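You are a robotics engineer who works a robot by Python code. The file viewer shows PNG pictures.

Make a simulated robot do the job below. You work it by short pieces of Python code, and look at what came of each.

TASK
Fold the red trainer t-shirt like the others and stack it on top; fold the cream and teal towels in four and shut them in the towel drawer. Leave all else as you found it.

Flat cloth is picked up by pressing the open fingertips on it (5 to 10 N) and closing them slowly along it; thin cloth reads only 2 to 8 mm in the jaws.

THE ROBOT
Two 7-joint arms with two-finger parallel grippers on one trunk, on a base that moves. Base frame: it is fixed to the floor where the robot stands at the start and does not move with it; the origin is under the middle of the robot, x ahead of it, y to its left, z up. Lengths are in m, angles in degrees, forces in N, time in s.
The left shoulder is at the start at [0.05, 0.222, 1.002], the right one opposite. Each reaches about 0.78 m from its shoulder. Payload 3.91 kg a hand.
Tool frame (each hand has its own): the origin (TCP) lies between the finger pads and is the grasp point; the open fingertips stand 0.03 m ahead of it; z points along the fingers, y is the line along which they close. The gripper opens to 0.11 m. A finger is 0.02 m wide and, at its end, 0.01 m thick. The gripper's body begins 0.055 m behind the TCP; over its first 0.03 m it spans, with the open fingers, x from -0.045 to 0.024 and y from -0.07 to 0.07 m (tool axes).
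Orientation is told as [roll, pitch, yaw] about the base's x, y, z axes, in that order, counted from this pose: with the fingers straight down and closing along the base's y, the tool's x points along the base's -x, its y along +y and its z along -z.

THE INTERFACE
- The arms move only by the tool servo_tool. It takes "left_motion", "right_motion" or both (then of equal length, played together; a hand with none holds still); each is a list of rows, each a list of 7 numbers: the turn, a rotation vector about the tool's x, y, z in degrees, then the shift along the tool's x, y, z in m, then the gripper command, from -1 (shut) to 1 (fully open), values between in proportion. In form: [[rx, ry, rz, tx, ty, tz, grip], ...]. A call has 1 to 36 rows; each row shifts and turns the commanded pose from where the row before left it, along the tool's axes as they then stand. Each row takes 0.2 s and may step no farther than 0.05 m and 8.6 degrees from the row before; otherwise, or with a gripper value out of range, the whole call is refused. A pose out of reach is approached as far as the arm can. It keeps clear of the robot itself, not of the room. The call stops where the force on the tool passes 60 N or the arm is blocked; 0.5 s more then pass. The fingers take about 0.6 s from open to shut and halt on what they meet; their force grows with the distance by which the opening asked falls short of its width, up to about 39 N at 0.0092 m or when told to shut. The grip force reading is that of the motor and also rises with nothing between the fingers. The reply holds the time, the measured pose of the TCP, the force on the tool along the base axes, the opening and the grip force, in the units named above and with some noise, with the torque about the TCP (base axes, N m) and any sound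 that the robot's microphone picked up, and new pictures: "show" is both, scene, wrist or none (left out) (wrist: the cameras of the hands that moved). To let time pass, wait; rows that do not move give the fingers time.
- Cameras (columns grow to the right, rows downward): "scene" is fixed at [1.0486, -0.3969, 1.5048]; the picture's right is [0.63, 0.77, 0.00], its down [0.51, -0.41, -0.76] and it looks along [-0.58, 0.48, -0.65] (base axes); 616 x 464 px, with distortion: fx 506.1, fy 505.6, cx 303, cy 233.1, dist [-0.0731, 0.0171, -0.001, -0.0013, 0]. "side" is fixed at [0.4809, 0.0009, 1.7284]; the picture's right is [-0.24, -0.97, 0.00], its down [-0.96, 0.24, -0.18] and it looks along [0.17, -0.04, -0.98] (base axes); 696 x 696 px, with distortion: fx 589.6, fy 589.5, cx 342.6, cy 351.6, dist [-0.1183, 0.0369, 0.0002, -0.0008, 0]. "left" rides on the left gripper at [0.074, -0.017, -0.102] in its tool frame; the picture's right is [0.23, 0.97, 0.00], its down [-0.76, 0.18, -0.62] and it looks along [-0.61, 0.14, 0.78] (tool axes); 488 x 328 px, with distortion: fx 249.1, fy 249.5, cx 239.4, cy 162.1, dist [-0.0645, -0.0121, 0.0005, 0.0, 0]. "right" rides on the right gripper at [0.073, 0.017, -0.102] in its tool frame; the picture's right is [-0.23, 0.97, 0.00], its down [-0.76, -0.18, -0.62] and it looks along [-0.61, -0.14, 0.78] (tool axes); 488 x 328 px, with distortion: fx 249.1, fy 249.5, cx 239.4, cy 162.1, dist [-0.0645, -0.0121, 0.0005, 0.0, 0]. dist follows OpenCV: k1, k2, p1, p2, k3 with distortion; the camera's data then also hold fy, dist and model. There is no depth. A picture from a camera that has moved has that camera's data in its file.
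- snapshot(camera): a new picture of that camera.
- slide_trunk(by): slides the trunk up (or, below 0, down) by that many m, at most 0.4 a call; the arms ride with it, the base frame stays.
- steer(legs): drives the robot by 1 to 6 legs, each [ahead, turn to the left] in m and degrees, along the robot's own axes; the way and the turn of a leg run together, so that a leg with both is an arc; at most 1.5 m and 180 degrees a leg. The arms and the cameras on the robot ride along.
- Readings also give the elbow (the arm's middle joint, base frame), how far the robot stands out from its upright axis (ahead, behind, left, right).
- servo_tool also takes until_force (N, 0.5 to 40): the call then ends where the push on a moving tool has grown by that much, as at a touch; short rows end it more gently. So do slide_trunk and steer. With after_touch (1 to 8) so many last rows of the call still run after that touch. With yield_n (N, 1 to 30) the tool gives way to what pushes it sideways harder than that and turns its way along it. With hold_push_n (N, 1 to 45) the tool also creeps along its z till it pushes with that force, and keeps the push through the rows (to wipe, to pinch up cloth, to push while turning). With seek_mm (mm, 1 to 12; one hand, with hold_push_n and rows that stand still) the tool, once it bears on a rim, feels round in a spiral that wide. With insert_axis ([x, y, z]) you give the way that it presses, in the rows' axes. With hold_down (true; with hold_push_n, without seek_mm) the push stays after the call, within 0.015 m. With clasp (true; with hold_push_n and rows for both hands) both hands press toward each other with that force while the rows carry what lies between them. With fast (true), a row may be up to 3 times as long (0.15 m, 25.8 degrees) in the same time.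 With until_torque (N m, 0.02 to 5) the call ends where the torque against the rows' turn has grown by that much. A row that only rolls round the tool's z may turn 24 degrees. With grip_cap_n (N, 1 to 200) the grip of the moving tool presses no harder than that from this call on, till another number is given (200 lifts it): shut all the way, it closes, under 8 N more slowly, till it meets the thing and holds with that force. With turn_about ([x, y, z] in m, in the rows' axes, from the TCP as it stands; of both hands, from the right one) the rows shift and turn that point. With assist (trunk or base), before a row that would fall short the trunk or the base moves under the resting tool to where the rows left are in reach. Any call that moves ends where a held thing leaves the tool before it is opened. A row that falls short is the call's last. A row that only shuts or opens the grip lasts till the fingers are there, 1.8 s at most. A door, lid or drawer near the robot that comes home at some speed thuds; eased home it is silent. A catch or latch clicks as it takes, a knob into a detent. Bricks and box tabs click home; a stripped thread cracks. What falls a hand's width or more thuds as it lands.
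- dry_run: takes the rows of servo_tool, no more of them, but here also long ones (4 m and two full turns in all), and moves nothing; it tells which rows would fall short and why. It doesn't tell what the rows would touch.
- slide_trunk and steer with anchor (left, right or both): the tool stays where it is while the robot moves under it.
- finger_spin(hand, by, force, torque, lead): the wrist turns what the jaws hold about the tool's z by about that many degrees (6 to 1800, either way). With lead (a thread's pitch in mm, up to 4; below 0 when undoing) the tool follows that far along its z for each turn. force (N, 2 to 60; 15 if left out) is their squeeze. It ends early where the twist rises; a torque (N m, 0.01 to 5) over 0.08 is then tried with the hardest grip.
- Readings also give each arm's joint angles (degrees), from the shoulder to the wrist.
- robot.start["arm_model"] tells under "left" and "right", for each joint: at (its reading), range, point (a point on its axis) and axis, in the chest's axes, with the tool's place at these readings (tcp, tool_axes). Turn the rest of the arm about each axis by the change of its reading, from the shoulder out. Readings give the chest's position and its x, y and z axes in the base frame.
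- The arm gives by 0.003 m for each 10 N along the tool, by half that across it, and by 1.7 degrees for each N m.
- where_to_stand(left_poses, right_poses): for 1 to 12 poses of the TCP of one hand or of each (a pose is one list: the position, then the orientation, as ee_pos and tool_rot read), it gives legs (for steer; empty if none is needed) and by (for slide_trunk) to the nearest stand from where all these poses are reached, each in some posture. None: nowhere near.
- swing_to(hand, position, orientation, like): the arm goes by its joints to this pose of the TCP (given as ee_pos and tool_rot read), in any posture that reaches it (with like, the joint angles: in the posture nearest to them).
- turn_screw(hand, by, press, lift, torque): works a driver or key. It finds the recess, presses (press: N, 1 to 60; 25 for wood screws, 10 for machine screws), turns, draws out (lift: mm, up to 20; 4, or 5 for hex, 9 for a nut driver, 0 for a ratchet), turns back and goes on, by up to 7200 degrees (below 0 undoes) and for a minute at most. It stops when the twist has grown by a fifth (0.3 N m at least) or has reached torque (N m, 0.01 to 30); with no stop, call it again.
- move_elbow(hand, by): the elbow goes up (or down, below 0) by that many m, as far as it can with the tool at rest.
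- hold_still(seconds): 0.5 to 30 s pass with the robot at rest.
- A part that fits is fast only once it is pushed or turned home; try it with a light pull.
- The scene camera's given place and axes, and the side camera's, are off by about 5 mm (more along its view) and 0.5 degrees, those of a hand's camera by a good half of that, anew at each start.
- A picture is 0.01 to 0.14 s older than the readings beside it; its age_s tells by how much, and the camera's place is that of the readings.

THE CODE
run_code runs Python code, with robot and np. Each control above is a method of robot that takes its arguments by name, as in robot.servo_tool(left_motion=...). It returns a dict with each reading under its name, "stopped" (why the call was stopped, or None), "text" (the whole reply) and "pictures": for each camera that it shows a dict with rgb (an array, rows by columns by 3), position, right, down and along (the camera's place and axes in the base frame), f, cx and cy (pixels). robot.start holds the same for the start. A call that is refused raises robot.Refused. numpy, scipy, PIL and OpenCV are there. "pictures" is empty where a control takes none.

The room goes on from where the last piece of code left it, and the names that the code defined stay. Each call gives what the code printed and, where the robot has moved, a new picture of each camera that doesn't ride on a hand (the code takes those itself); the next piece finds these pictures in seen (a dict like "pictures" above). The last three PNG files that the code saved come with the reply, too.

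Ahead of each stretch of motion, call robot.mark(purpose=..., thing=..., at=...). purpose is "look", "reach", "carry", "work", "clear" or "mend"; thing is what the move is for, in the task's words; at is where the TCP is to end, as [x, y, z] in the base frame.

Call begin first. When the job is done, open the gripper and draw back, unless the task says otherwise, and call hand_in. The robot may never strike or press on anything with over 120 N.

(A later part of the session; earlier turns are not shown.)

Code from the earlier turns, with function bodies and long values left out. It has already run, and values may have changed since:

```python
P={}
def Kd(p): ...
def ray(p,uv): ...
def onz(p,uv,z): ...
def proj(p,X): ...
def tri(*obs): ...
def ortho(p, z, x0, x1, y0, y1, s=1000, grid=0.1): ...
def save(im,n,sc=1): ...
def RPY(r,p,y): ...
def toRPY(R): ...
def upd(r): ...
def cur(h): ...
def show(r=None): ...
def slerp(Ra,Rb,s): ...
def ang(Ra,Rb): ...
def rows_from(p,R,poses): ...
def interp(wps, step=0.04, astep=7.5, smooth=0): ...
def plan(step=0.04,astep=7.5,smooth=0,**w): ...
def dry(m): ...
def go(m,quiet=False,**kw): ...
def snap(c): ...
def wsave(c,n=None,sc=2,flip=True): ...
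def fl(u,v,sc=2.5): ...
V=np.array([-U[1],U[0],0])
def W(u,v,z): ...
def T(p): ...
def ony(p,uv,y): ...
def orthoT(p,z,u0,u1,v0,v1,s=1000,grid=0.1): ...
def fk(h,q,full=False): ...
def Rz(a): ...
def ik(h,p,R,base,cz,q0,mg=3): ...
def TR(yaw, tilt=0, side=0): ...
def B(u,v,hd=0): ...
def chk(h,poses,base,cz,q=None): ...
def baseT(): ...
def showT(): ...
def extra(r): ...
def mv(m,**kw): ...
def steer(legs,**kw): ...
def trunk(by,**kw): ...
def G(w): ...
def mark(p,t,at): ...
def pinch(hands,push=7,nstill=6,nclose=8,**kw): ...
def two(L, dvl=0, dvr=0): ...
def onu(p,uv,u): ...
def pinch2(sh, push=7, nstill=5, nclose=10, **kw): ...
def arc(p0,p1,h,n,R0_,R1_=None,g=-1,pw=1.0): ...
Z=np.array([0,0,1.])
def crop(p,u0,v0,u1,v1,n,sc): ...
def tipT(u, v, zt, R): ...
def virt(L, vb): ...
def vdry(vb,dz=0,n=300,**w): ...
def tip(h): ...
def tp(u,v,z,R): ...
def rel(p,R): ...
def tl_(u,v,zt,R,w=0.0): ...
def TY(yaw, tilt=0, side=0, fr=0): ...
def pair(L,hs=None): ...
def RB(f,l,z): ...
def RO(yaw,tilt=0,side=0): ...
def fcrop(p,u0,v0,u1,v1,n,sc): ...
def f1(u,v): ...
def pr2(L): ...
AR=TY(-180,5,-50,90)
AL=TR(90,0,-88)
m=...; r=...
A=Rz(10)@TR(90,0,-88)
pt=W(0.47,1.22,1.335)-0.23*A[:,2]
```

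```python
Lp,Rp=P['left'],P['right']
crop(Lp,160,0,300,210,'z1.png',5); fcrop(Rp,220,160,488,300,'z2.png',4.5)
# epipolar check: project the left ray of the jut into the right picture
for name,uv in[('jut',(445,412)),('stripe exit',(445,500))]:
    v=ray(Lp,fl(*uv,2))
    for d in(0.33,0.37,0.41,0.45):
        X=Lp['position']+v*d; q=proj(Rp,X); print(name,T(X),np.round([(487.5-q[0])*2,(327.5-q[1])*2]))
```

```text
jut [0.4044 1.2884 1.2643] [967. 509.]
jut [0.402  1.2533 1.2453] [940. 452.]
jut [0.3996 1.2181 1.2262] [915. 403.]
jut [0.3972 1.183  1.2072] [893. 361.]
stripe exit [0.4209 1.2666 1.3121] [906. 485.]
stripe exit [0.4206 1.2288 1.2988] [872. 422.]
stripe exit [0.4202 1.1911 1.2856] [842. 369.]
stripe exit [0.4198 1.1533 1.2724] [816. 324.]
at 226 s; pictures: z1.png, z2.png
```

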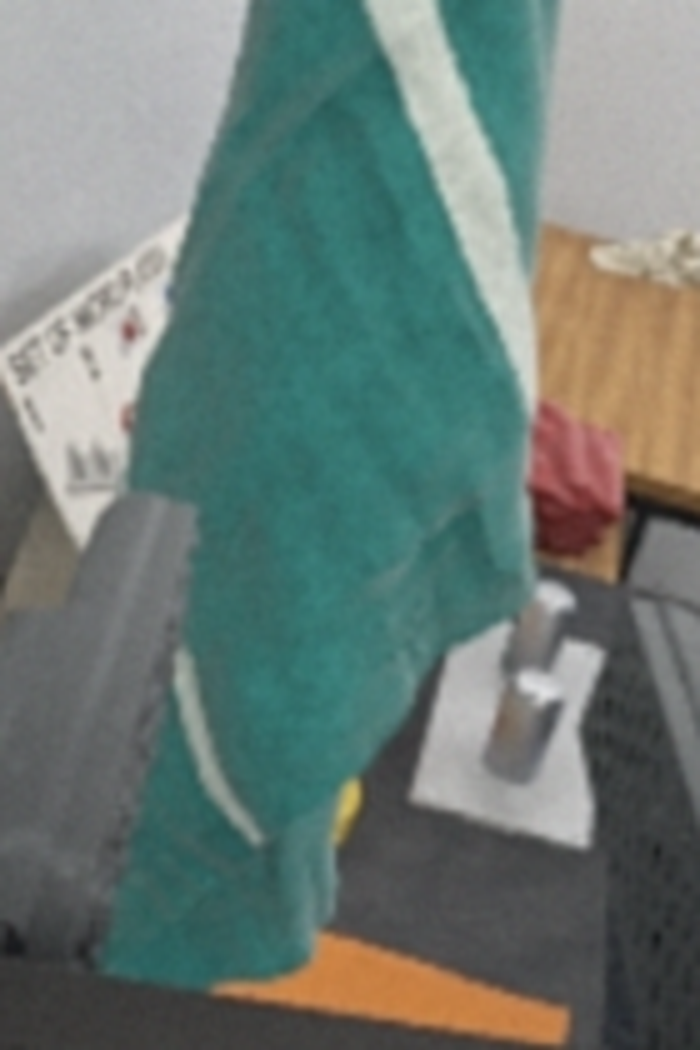

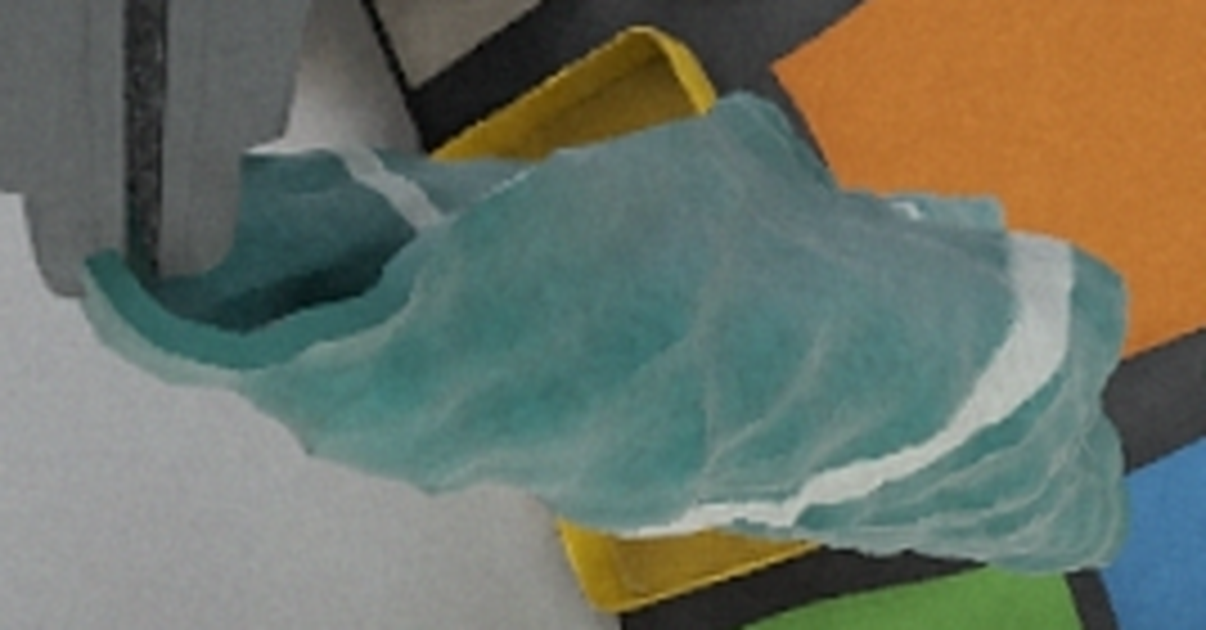

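```python
def onv(p,uv,v):
    d=ray(p,uv);o=p['position'];t=(v-T(o)[1])/(d@V);return T(o+d*t)
print(onv(Lp,fl(437,650,2),1.24),onv(Lp,fl(556,650,2),1.24))
A=cur('left')[1]; tg=W(0.465,1.245,1.385)
m=plan(step=0.035,left=[(tg-0.12*A[:,2],A,1),(tg,A,1)])
m['left_motion']+=[[0,0,0,0,0,0,0],[0,0,0,0,0,0,-1],[0,0,0,0,0,0,-1]]
r=dry(m)
if 'every row is in reach' in r['text']:
    mark('mend','teal towel',tg); mv(m,show='wrist'); wsave('left',flip=False); snap('right'); wsave('right')
```

```text
[0.4419 1.24   1.3903] [0.5117 1.24   1.3726]
every row is in reach
t 230.8 stopped: None | left joints allow a turn about the tool's z of: [150.0, -280.0] | stops so far: 1
baseT [-0.0332  1.3583  1.6005] cz 1.2341 stands [0.54, 0.29, 0.37, 0.38]
  left T [0.4641 1.2443 1.3834] F [-1.4, 1.5, -1.4] w 0.0061 gf 25.4 q [105.0, 19.4, -81.8, 81.0, -31.0, 23.9, -44.7] elT [0.2887 1.6703 1.311 ]
  right T [0.4551 1.2181 1.5553] F [0.5, 1.3, -0.5] w 0.0025 gf 39.4 q [145.6, 22.5, -87.2, 58.3, -85.0, 94.3, -53.0] elT [0.184  1.0474 1.468 ]
at 231 s; pictures: scene, side, left.png, right.png
```

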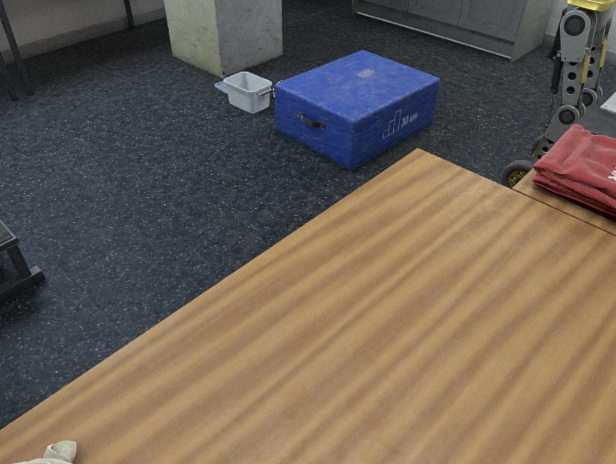

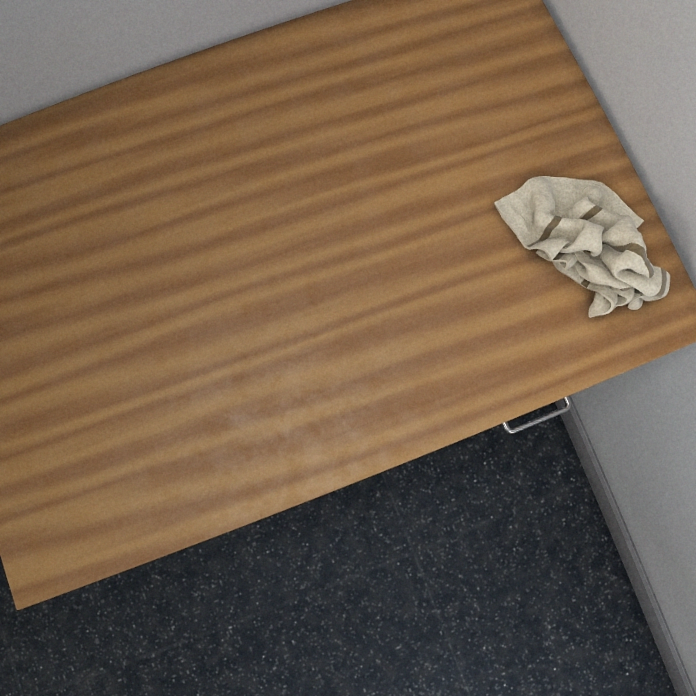

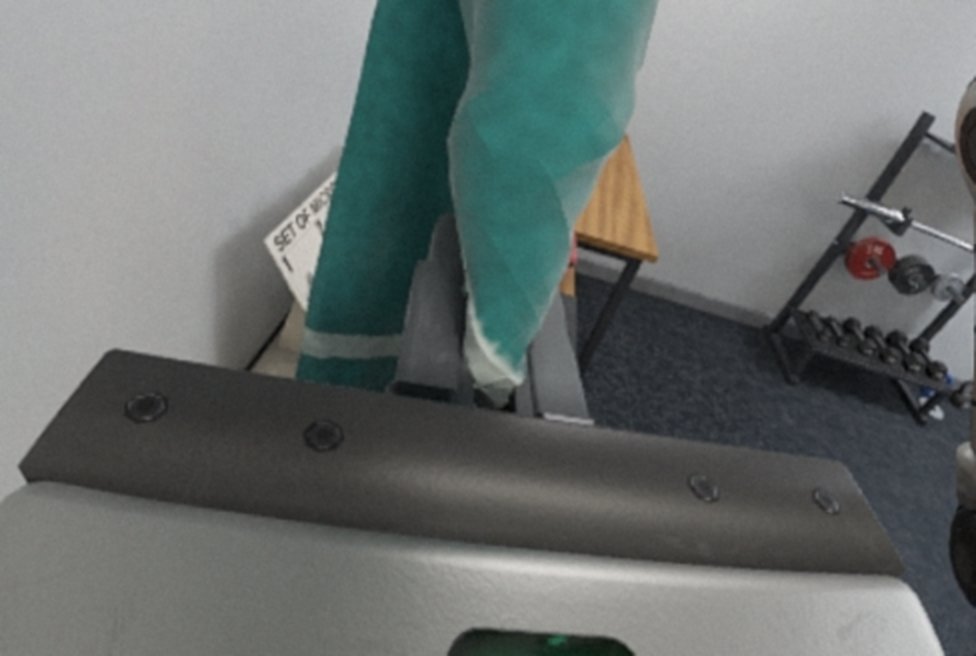

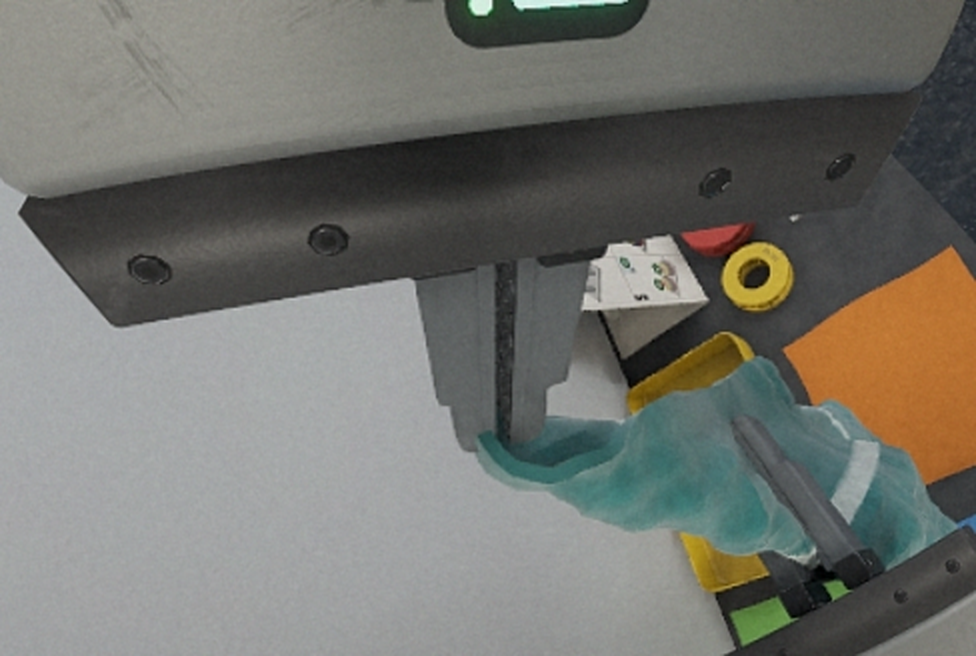

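```python
mark('carry','teal towel',W(0.15,-0.55,1.46))
steer([[-0.33,0]])
trunk(-0.08)
steer([[0,-91.6],[1.0,0],[0.72,0]])
steer([[0.10,90]])
snap('right'); wsave('right')
```

```text
t 234.2 stopped: None | stops so far: 1
baseT [-0.3614  1.3555  1.4005] cz 1.2342 stands [0.54, 0.29, 0.37, 0.38]
  left T [0.1347 1.2384 1.3839] F [-2.2, -1.6, 0.9] w 0.0061 gf 25.0 q [105.0, 19.5, -81.8, 81.0, -30.9, 24.0, -44.8] elT [-0.0406  1.6633  1.311 ]
  right T [0.1255 1.2114 1.5555] F [0.7, 0.2, 0.1] w 0.0025 gf 39.3 q [145.6, 22.5, -87.2, 58.2, -85.0, 94.3, -53.1] elT [-0.1453  1.0405  1.468 ]
t 235.8 stopped: None | stops so far: 1
baseT [-0.3618  1.3555  1.4005] cz 1.1542 stands [0.54, 0.29, 0.37, 0.38]
  left T [0.1345 1.2381 1.3048] F [0.2, -0.8, -0.4] w 0.0061 gf 24.6 q [105.0, 19.4, -81.7, 80.8, -30.9, 24.2, -44.8] elT [-0.0405  1.6633  1.232 ]
  right T [0.1251 1.2115 1.4763] F [0.0, 2.1, -1.0] w 0.0025 gf 38.8 q [145.6, 22.4, -87.2, 58.0, -84.9, 94.3, -53.2] elT [-0.1462  1.0416  1.388 ]
t 248.7 stopped: None | stops so far: 1
baseT [ -0.379   -0.3815 -90.5995] cz 1.1543 stands [0.54, 0.29, 0.37, 0.38]
  left T [-0.5126 -0.875   1.3042] F [-1.6, 0.1, -0.9] w 0.0061 gf 24.1 q [105.0, 19.6, -81.9, 81.1, -31.0, 23.8, -44.6] elT [-0.0817 -0.7144  1.231 ]
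  right T [-0.5391 -0.8643  1.4759] F [0.5, -1.1, -0.3] w 0.0025 gf 39.5 q [145.6, 22.4, -87.2, 58.1, -84.9, 94.5, -52.9] elT [-0.701 -0.589  1.388]
t 253.3 stopped: None | stops so far: 1
baseT [-0.3183 -0.4447 -1.0995] cz 1.1543 stands [0.54, 0.29, 0.37, 0.38]
  left T [ 0.1728 -0.5838  1.304 ] F [-0.8, -0.4, 0.3] w 0.0059 gf 24.9 q [104.9, 19.5, -81.7, 81.0, -31.0, 24.0, -44.7] elT [ 0.0146 -0.1519  1.231 ]
  right T [ 0.1625 -0.6098  1.4757] F [1.4, 0.0, -0.1] w 0.0025 gf 38.6 q [145.6, 22.4, -87.1, 57.9, -84.8, 94.5, -53.0] elT [-0.1147 -0.7698  1.388 ]
at 254 s; pictures: scene, side, right.png
```

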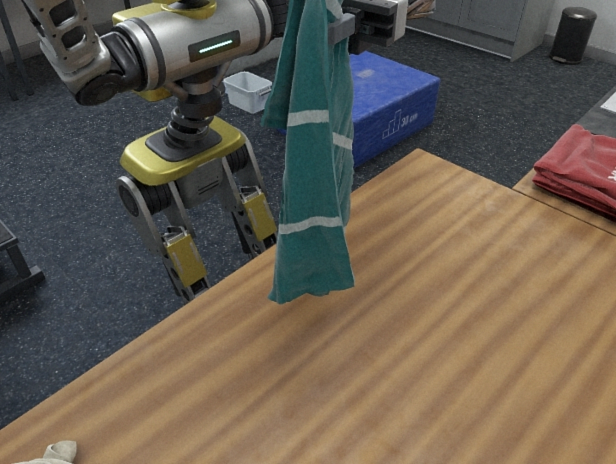

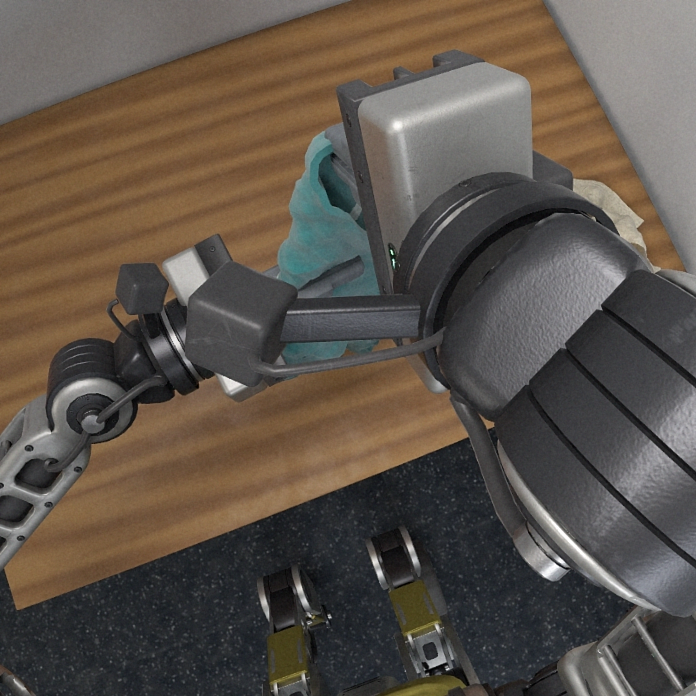

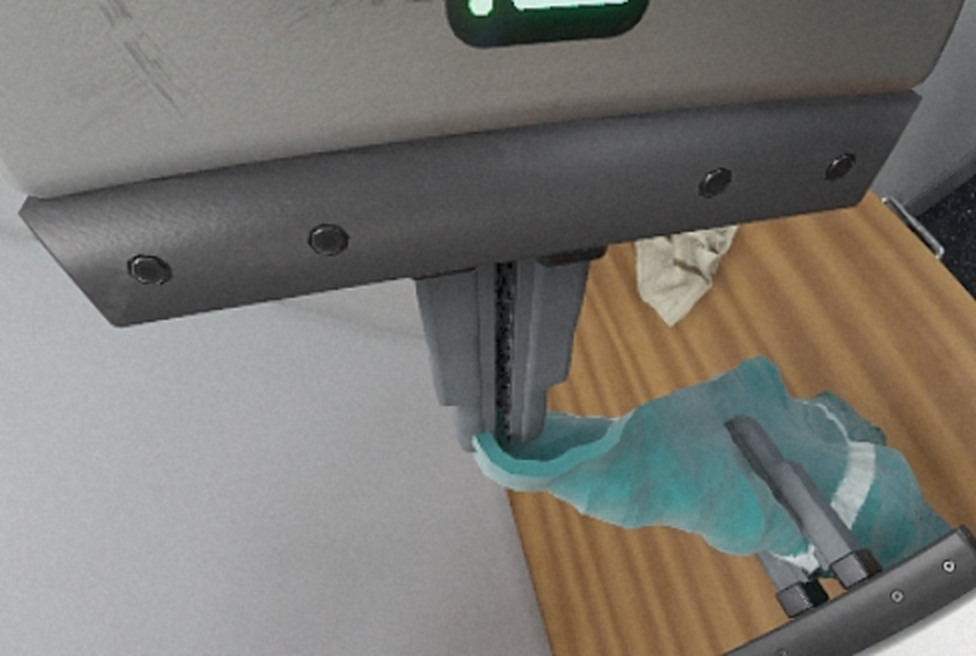

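```python
a=snap('scene'); crop(a,220,0,400,320,'z1.png',4)
for uv in[(270,300),(353,287),(262,124),(280,302),(315,293)]:
    print(uv,[np.round(onu(a,uv,u),3) for u in(0.12,0.17,0.22)])
```

```text
(270, 300) [array([ 0.12 , -0.635,  0.853]), array([ 0.17 , -0.678,  0.927]), array([ 0.22 , -0.722,  1.001])]
(353, 287) [array([ 0.12 , -0.397,  0.7  ]), array([ 0.17 , -0.467,  0.792]), array([ 0.22 , -0.537,  0.883])]
(262, 124) [array([ 0.12 , -0.63 ,  1.187]), array([ 0.17 , -0.674,  1.223]), array([ 0.22 , -0.717,  1.259])]
(280, 302) [array([ 0.12 , -0.612,  0.829]), array([ 0.17 , -0.658,  0.906]), array([ 0.22 , -0.704,  0.982])]
(315, 293) [array([ 0.12 , -0.52 ,  0.779]), array([ 0.17 , -0.576,  0.862]), array([ 0.22 , -0.633,  0.944])]
at 258 s; pictures: z1.png
```

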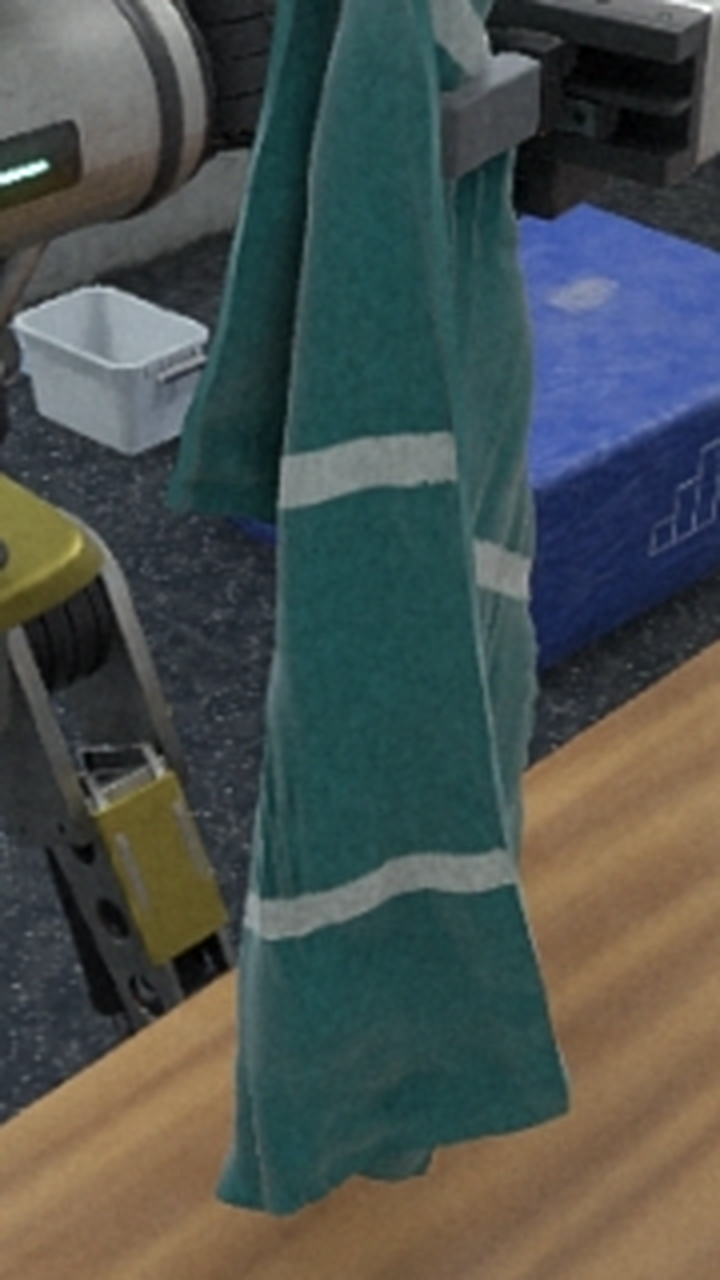

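```python
p,A=cur('left'); A2=Rz(-8)@TR(90,0,-80)
m=plan(step=0.045,astep=8,smooth=1,left=[(p+0.001*Z,A,0),(p-0.04*A[:,2],A,0.8),(p-0.14*A[:,2],A,0.8),(tp(0.235,-0.42,1.02,A2),A2,G(0.06))]); r=dry(m)
if 'every row is in reach' in r['text']:
    mark('reach','teal towel',tp(0.235,-0.42,1.02,A2)); mv(m)
    snap('left'); wsave('left',flip=False); a=snap('scene'); crop(a,220,0,460,340,'z1.png',3.5)
```

```text
every row is in reach
t 261.0 stopped: None | left joints allow a turn about the tool's z of: [90.0, -290.0] | stops so far: 1
baseT [-0.3182 -0.4447 -0.9995] cz 1.1542 stands [0.62, 0.29, 0.42, 0.38]
  left T [ 0.2386 -0.3906  1.0252] F [-1.5, -1.6, 0.9] w 0.0597 gf 0.1 q [72.6, 29.7, -74.4, 55.1, -25.6, 72.8, -90.3] elT [-0.0045 -0.1022  1.079 ]
  right T [ 0.1626 -0.6099  1.4757] F [0.6, 0.6, -1.2] w 0.0025 gf 39.1 q [145.5, 22.4, -87.1, 57.9, -84.8, 94.5, -53.0] elT [-0.1147 -0.7698  1.388 ]
at 262 s; pictures: scene, side, left.png, z1.png
```

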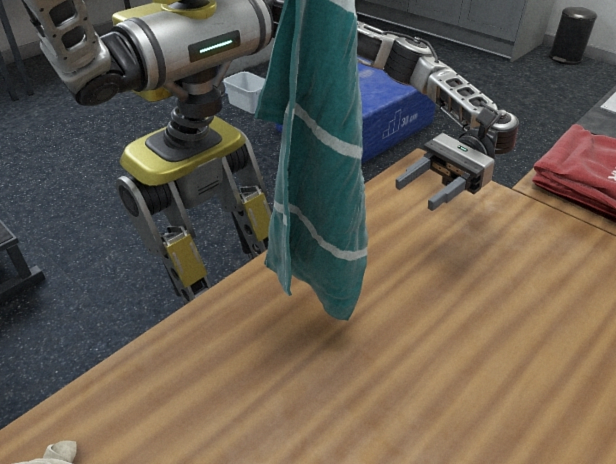

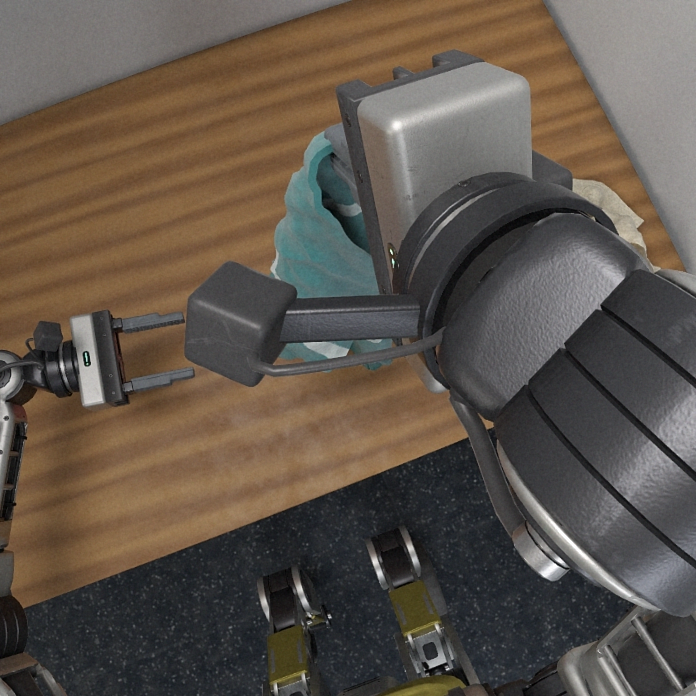

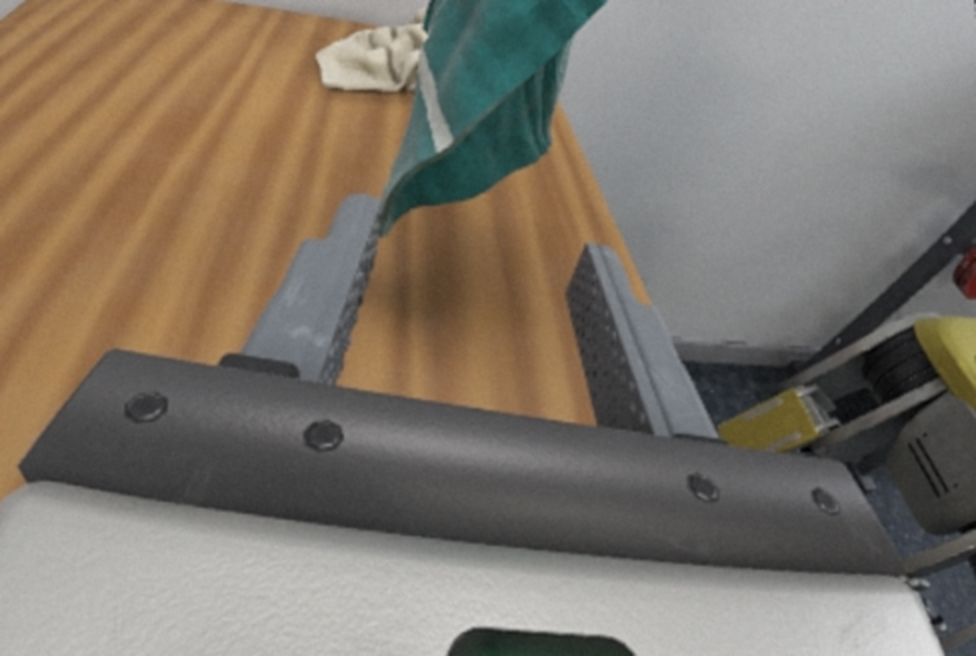

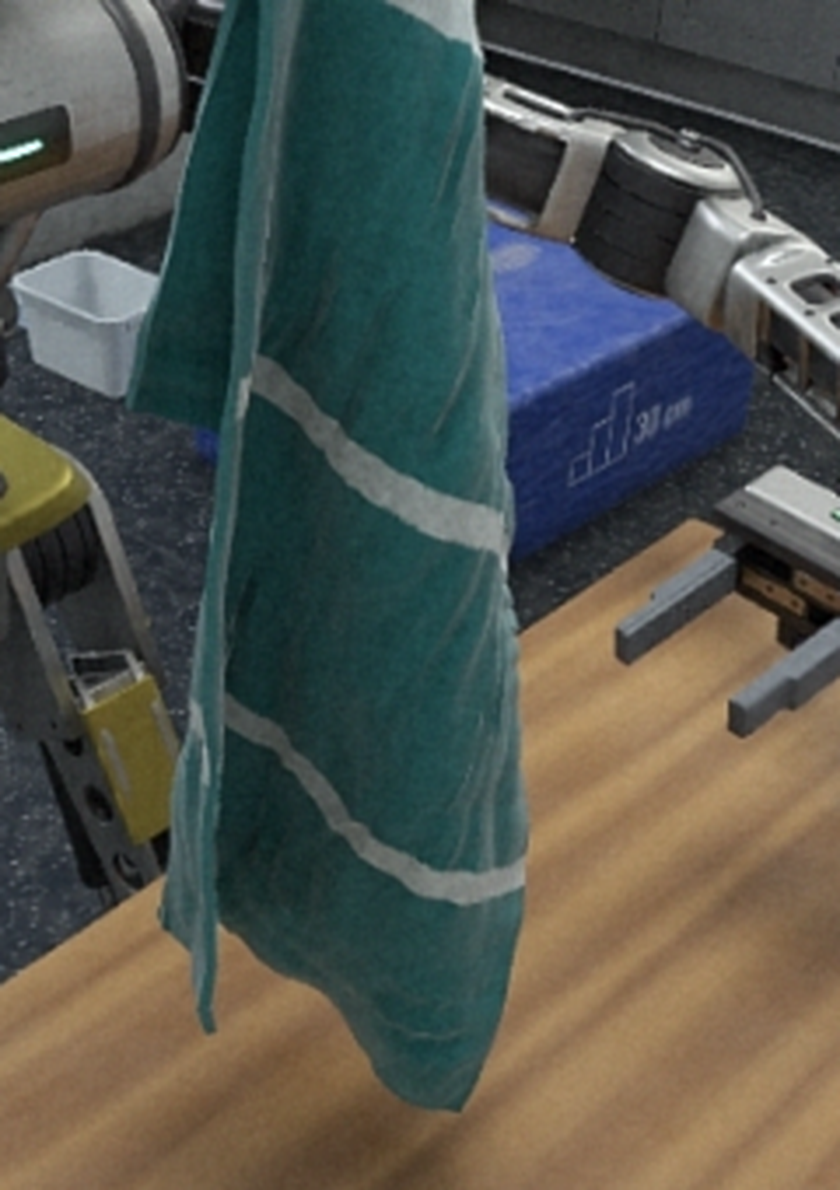

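```python
Lp=P['left']
X,e=tri((a,(351,317)),(Lp,(193,115)));print('C4',T(X),e)
mark('work','teal towel',W(0.33,-0.36,1.45))
steer([[0.10,1.0]])
def TD(az,tilt,yaw,inward=0):
    # fingers leaning by tilt toward table azimuth az; yaw as in TR, in that turned frame
    return Rz(az)@TR(yaw,tilt,inward)
print(T(tip('right')),ang(cur('right')[1],TD(0,50,-90,5)))
ALw=TR(60,0,-15)
right=[(tp(0.33,-0.37,1.45,TD(28,62,-90)),TD(28,62,-90),-1)]
left=[(tp(0.27,-0.08,1.08,ALw),ALw,G(0.05))]
m=plan(step=0.025,astep=7,left=left,right=right); dry(m)
right2=[(tp(0.325,-0.375,1.39,TD(28,62,-90)),TD(28,62,-90)),(tp(0.19,-0.46,1.18,TD(28,45,-90)),TD(28,45,-90)),(tp(0.04,-0.56,0.97,TD(28,20,-90)),TD(28,20,-90))]
dry(plan(step=0.06,astep=15,right=right+right2))
```

```text
C4 [ 0.2562 -0.5892  0.8828] [0.0024, 0.0024]
t 263.3 stopped: None | stops so far: 1
baseT [-0.2113 -0.447   0.1005] cz 1.1542 stands [0.62, 0.29, 0.42, 0.38]
  left T [ 0.3411 -0.3821  1.0249] F [-0.3, 0.2, 0.0] w 0.0597 gf 0.1 q [72.6, 29.9, -74.5, 55.5, -25.7, 72.5, -90.1] elT [ 0.0929 -0.097   1.079 ]
  right T [ 0.2694 -0.6026  1.4752] F [-0.1, 1.3, -0.5] w 0.0025 gf 39.1 q [145.5, 22.4, -87.1, 57.9, -84.8, 94.5, -53.0] elT [-0.0056 -0.768   1.388 ]
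[ 0.2923 -0.6004  1.456 ] 3.0890771266007917
every row is in reach
right hand would fall short: row 14, 15, 16 (row 14: joint 4 at its end (1 is at the shoulder); short by 0.007 m and 0.0 degrees; the last pose is in reach with the trunk moved by -0.15 m; with assist the robot looks for a place from which the rows are in reach)
at 264 s; pictures: scene, side
```

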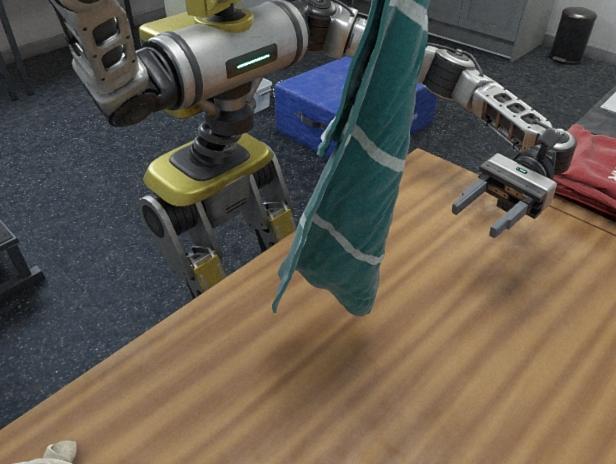

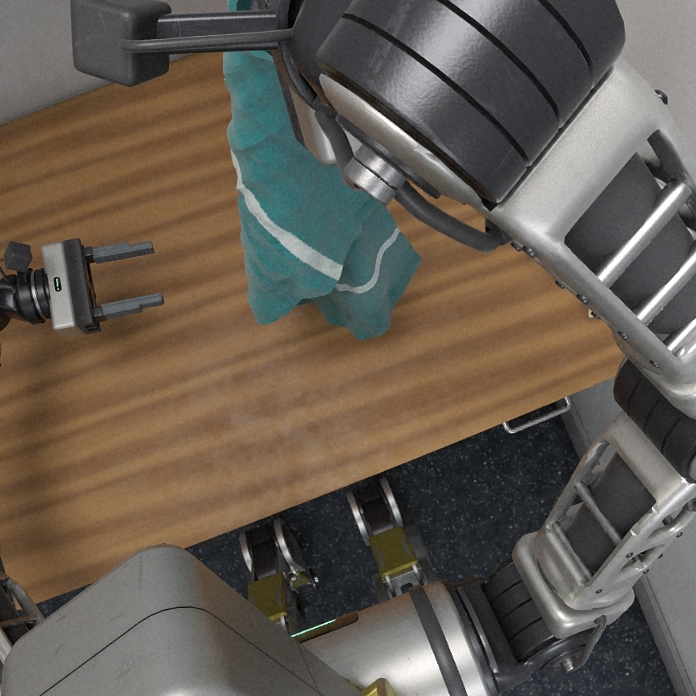

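```python
mark('work','teal towel',right[0][0])
mv(m)
r=upd(robot.hold_still(seconds=3))
a=snap('scene'); b=snap('side')
```

```text
t 267.3 stopped: None | left joints allow a turn about the tool's z of: [70.0, -280.0] | right joints allow a turn about the tool's z of: [230.0, -110.0] | stops so far: 1
baseT [-0.2108 -0.447   0.1005] cz 1.1546 stands [0.55, 0.29, 0.53, 0.29]
  left T [ 0.2699 -0.0722  1.1098] F [-1.0, -1.2, -0.5] w 0.0507 gf 0.1 q [105.0, 59.1, -85.7, 71.2, -73.2, 104.9, -102.8] elT [-0.0009  0.0172  1.2   ]
  right T [ 0.3061 -0.3832  1.4642] F [-0.8, 0.0, -1.1] w 0.0025 gf 38.7 q [137.2, 0.1, -80.8, 46.6, -87.2, 71.1, -61.5] elT [ 0.0355 -0.6542  1.375 ]
at 271 s; pictures: scene, side
```

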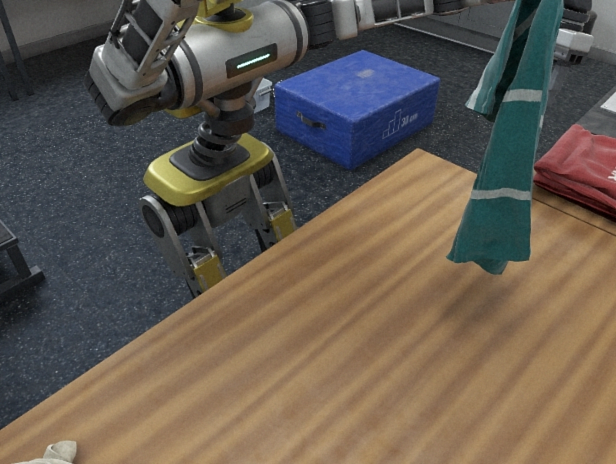

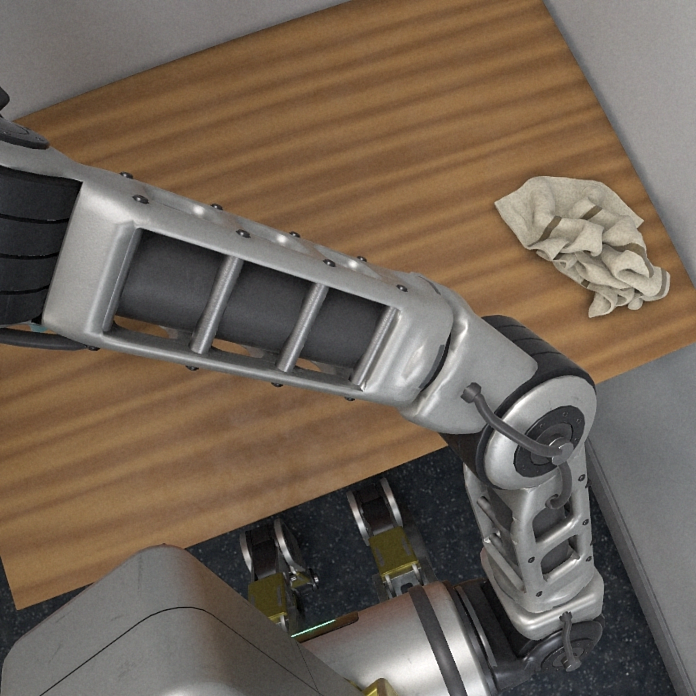

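```python
Rn=TD(72,62,-90); A2=Rz(-8)@TR(90,0,-80)
m=plan(step=0.012,astep=3.5,left=[(tp(0.30,-0.24,1.0,A2),A2,G(0.04))],right=[(tp(0.27,-0.52,1.45,Rn),Rn,-1)]); print(len(m['left_motion'])); r=dry(m)
if 'every row is in reach' in r['text']:
    mark('reach','teal towel',tp(0.30,-0.24,1.0,A2)); mv(m); upd(robot.hold_still(seconds=2))
    snap('left'); wsave('left',flip=False); a=snap('scene'); crop(a,300,0,560,340,'z1.png',3.5)
```

```text
20
every row is in reach
t 279.4 stopped: None | left joints allow a turn about the tool's z of: [80.0, -290.0] | right joints allow a turn about the tool's z of: [300.0, -60.0] | stops so far: 1
baseT [-0.2108 -0.447   0.1005] cz 1.1537 stands [0.59, 0.29, 0.49, 0.4]
  left T [ 0.3036 -0.211   1.0058] F [-0.1, 1.3, 0.1] w 0.0416 gf 0.1 q [70.3, 46.2, -75.7, 50.8, -20.6, 92.7, -99.5] elT [ 0.0451 -0.0267  1.084 ]
  right T [ 0.2617 -0.5451  1.4647] F [-1.1, 0.4, -1.3] w 0.0025 gf 39.4 q [124.3, 24.0, -57.6, 48.7, -59.1, 89.7, -111.3] elT [ 0.0596 -0.7781  1.32  ]
at 282 s; pictures: scene, side, left.png, z1.png
```

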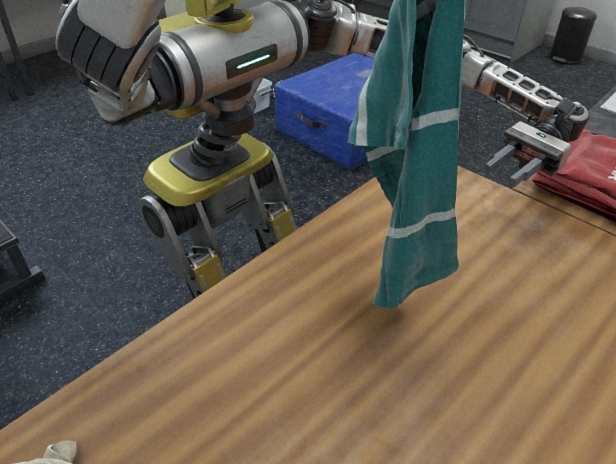

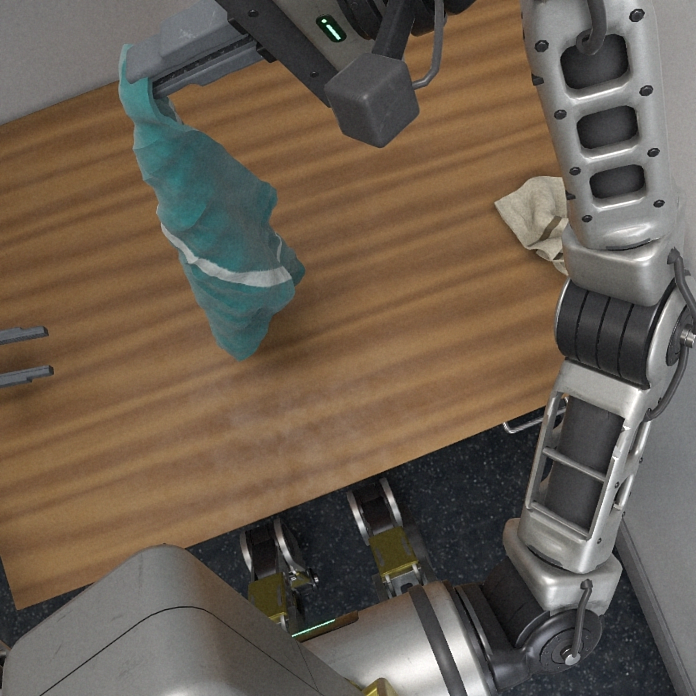

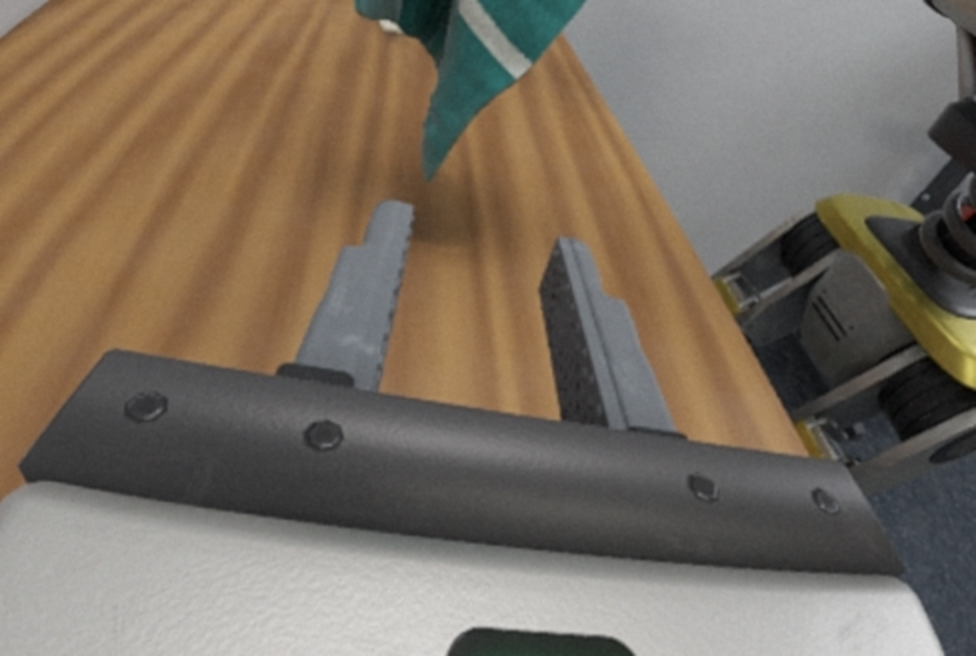

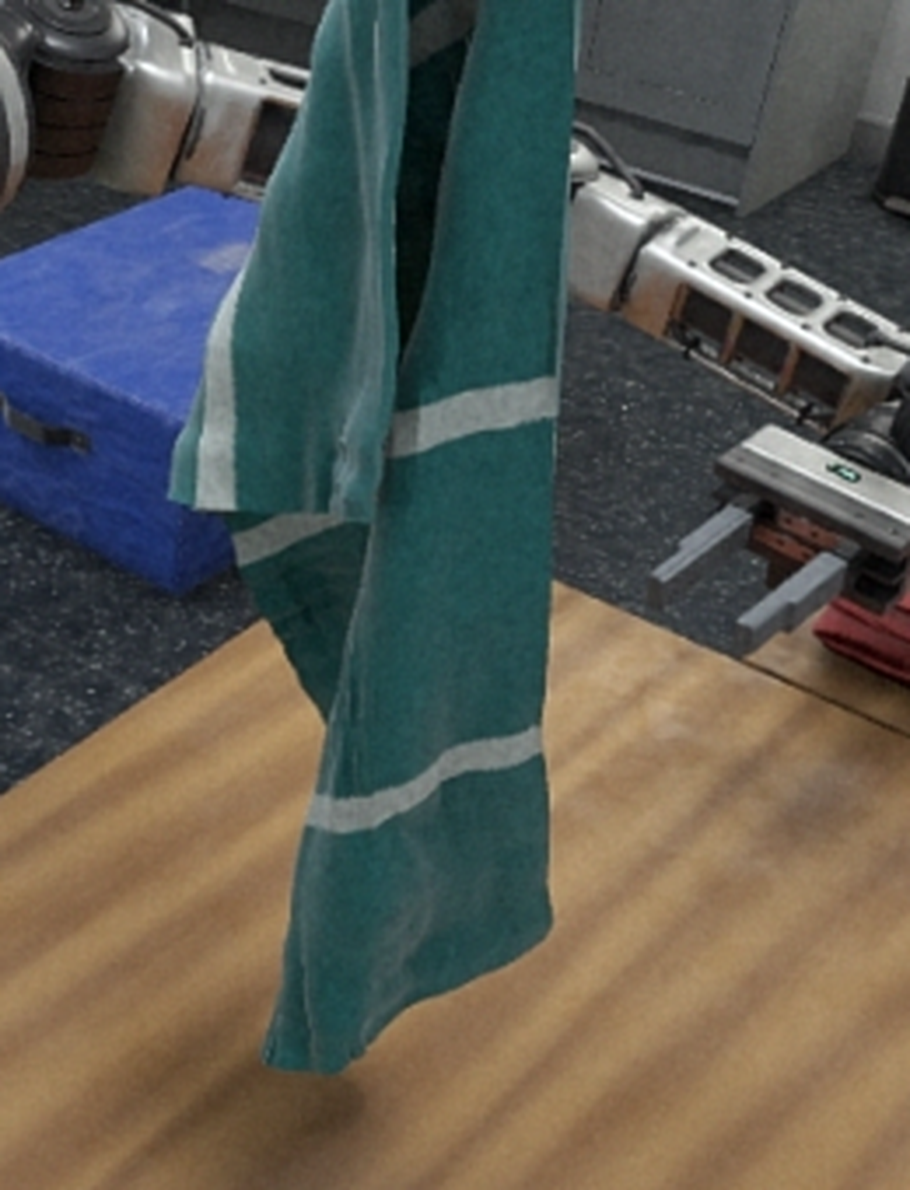

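```python
Lp=P['left']
for n,s,l in[('C3?',(457.5,267),(180,8)),('C4',(398,306),(214,90)),('fold',(375,303),(205,17))]:
    X,e=tri((a,s),(Lp,l));print(n,T(X),e)
for z in(0.92,0.94,0.96,0.98,1.0):
    X=onz(a,(457.5,267),z); print(T(X),proj(Lp,X),proj(seen['side'],X))
a2=snap('scene'); print(np.abs(a2['rgb'][150:320,350:470].astype(float)-a['rgb'][150:320,350:470]).mean())
crop(Lp,150,0,310,110,'z1.png',6)
```

```text
C3? [ 0.354  -0.4732  0.9803] [0.0059, 0.0059]
C4 [ 0.2861 -0.496   0.8539] [0.0011, 0.0011]
fold [ 0.304  -0.5859  0.9414] [0.0074, 0.0074]
[ 0.3373 -0.4118  0.92  ] [182.692   78.2394] [178.6677 297.2464]
[ 0.3449 -0.4324  0.94  ] [178.4735  54.6835] [186.9857 283.3918]
[ 0.3525 -0.453   0.96  ] [174.3387  31.1774] [195.6915 268.9507]
[ 0.3601 -0.4736  0.98  ] [170.3327   7.8987] [204.8074 253.8938]
[ 0.3678 -0.4942  1.    ] [166.512  -14.9291] [214.3568 238.1908]
6.856209150326797
at 283 s; pictures: z1.png
```

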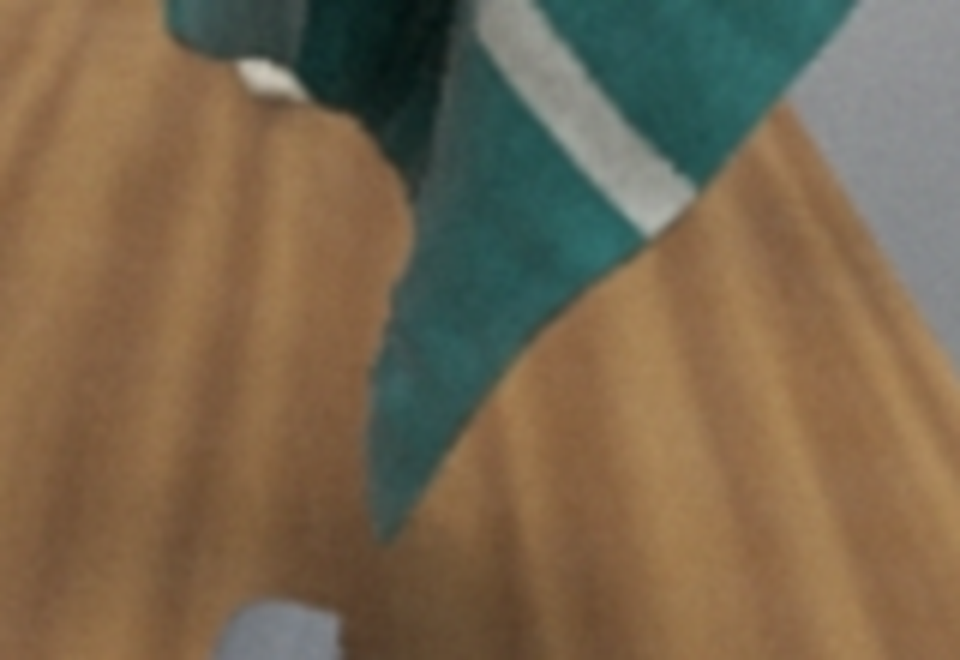

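```python
A2=Rz(-14)@TR(90,0,-88)
pt=W(0.354,-0.474,1.0)-0.07*A2[:,2]
m=plan(step=0.035,left=[(pt-0.03*A2[:,2],A2,G(0.05))]); r=dry(m)
if 'every row is in reach' in r['text']:
    mark('reach','teal towel',W(0.354,-0.474,1.0)); mv(m)
    snap('left'); wsave('left',flip=False); a=snap('scene'); crop(a,360,130,560,330,'z1.png',5)
```

```text
left hand would fall short: row 5, 6 (row 5: joint 4 at its end (1 is at the shoulder); short by 0.011 m and 1.0 degrees; no clear posture reaches the last pose from here; it does with the base 0.1 m ahead and 0.0 to the left; it does with the tool turned by [0.0, -1.0, 30.0] degrees about the base axes; with assist the robot looks for a place from which the rows are in reach)
at 283 s; pictures: scene, side
```

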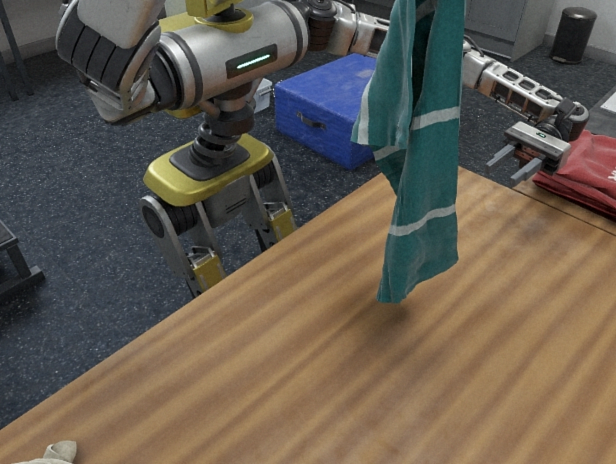

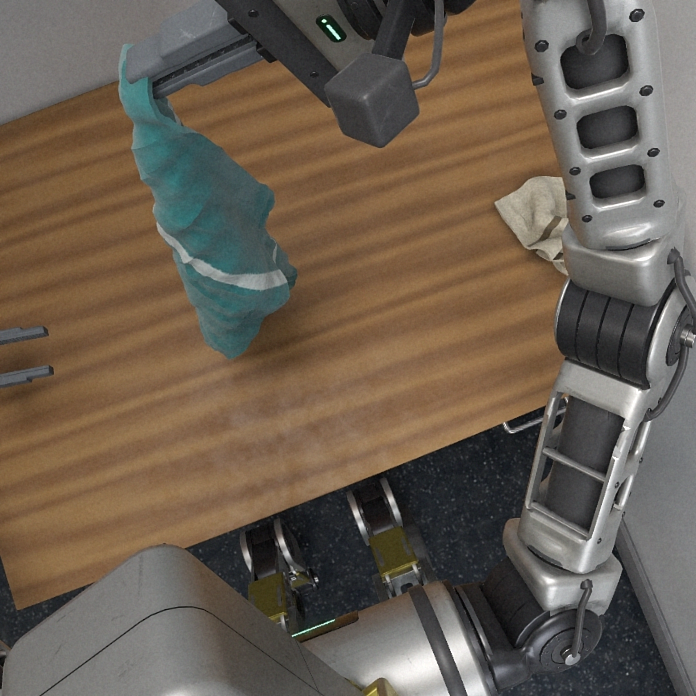

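```python
showT()
ps=snap('scene'); pd=snap('side')
save(ps,'a.png') if False else None
```

```text
baseT [-0.2108 -0.447   0.1005] cz 1.1537 stands [0.59, 0.29, 0.49, 0.4]
  left T [ 0.3036 -0.2111  1.0048] F [-0.8, -0.2, 1.4] w 0.0416 gf 0.1 q [70.3, 46.2, -75.7, 50.7, -20.7, 92.7, -99.6] elT [ 0.0451 -0.0267  1.084 ]
  right T [ 0.2618 -0.5453  1.4646] F [-1.1, 0.5, -1.2] w 0.0025 gf 38.6 q [124.3, 24.0, -57.7, 48.8, -59.1, 89.7, -111.2] elT [ 0.0596 -0.7781  1.32  ]
at 283 s; pictures: none, as the robot has not moved
```

```python
snap('left')
save(P['scene']['rgb'],'scene.png',2); save(P['side']['rgb'],'side.png',1.5 if False else 1); wsave('left',flip=False)
```

```text
at 283 s; pictures: scene.png, side.png, left.png
```

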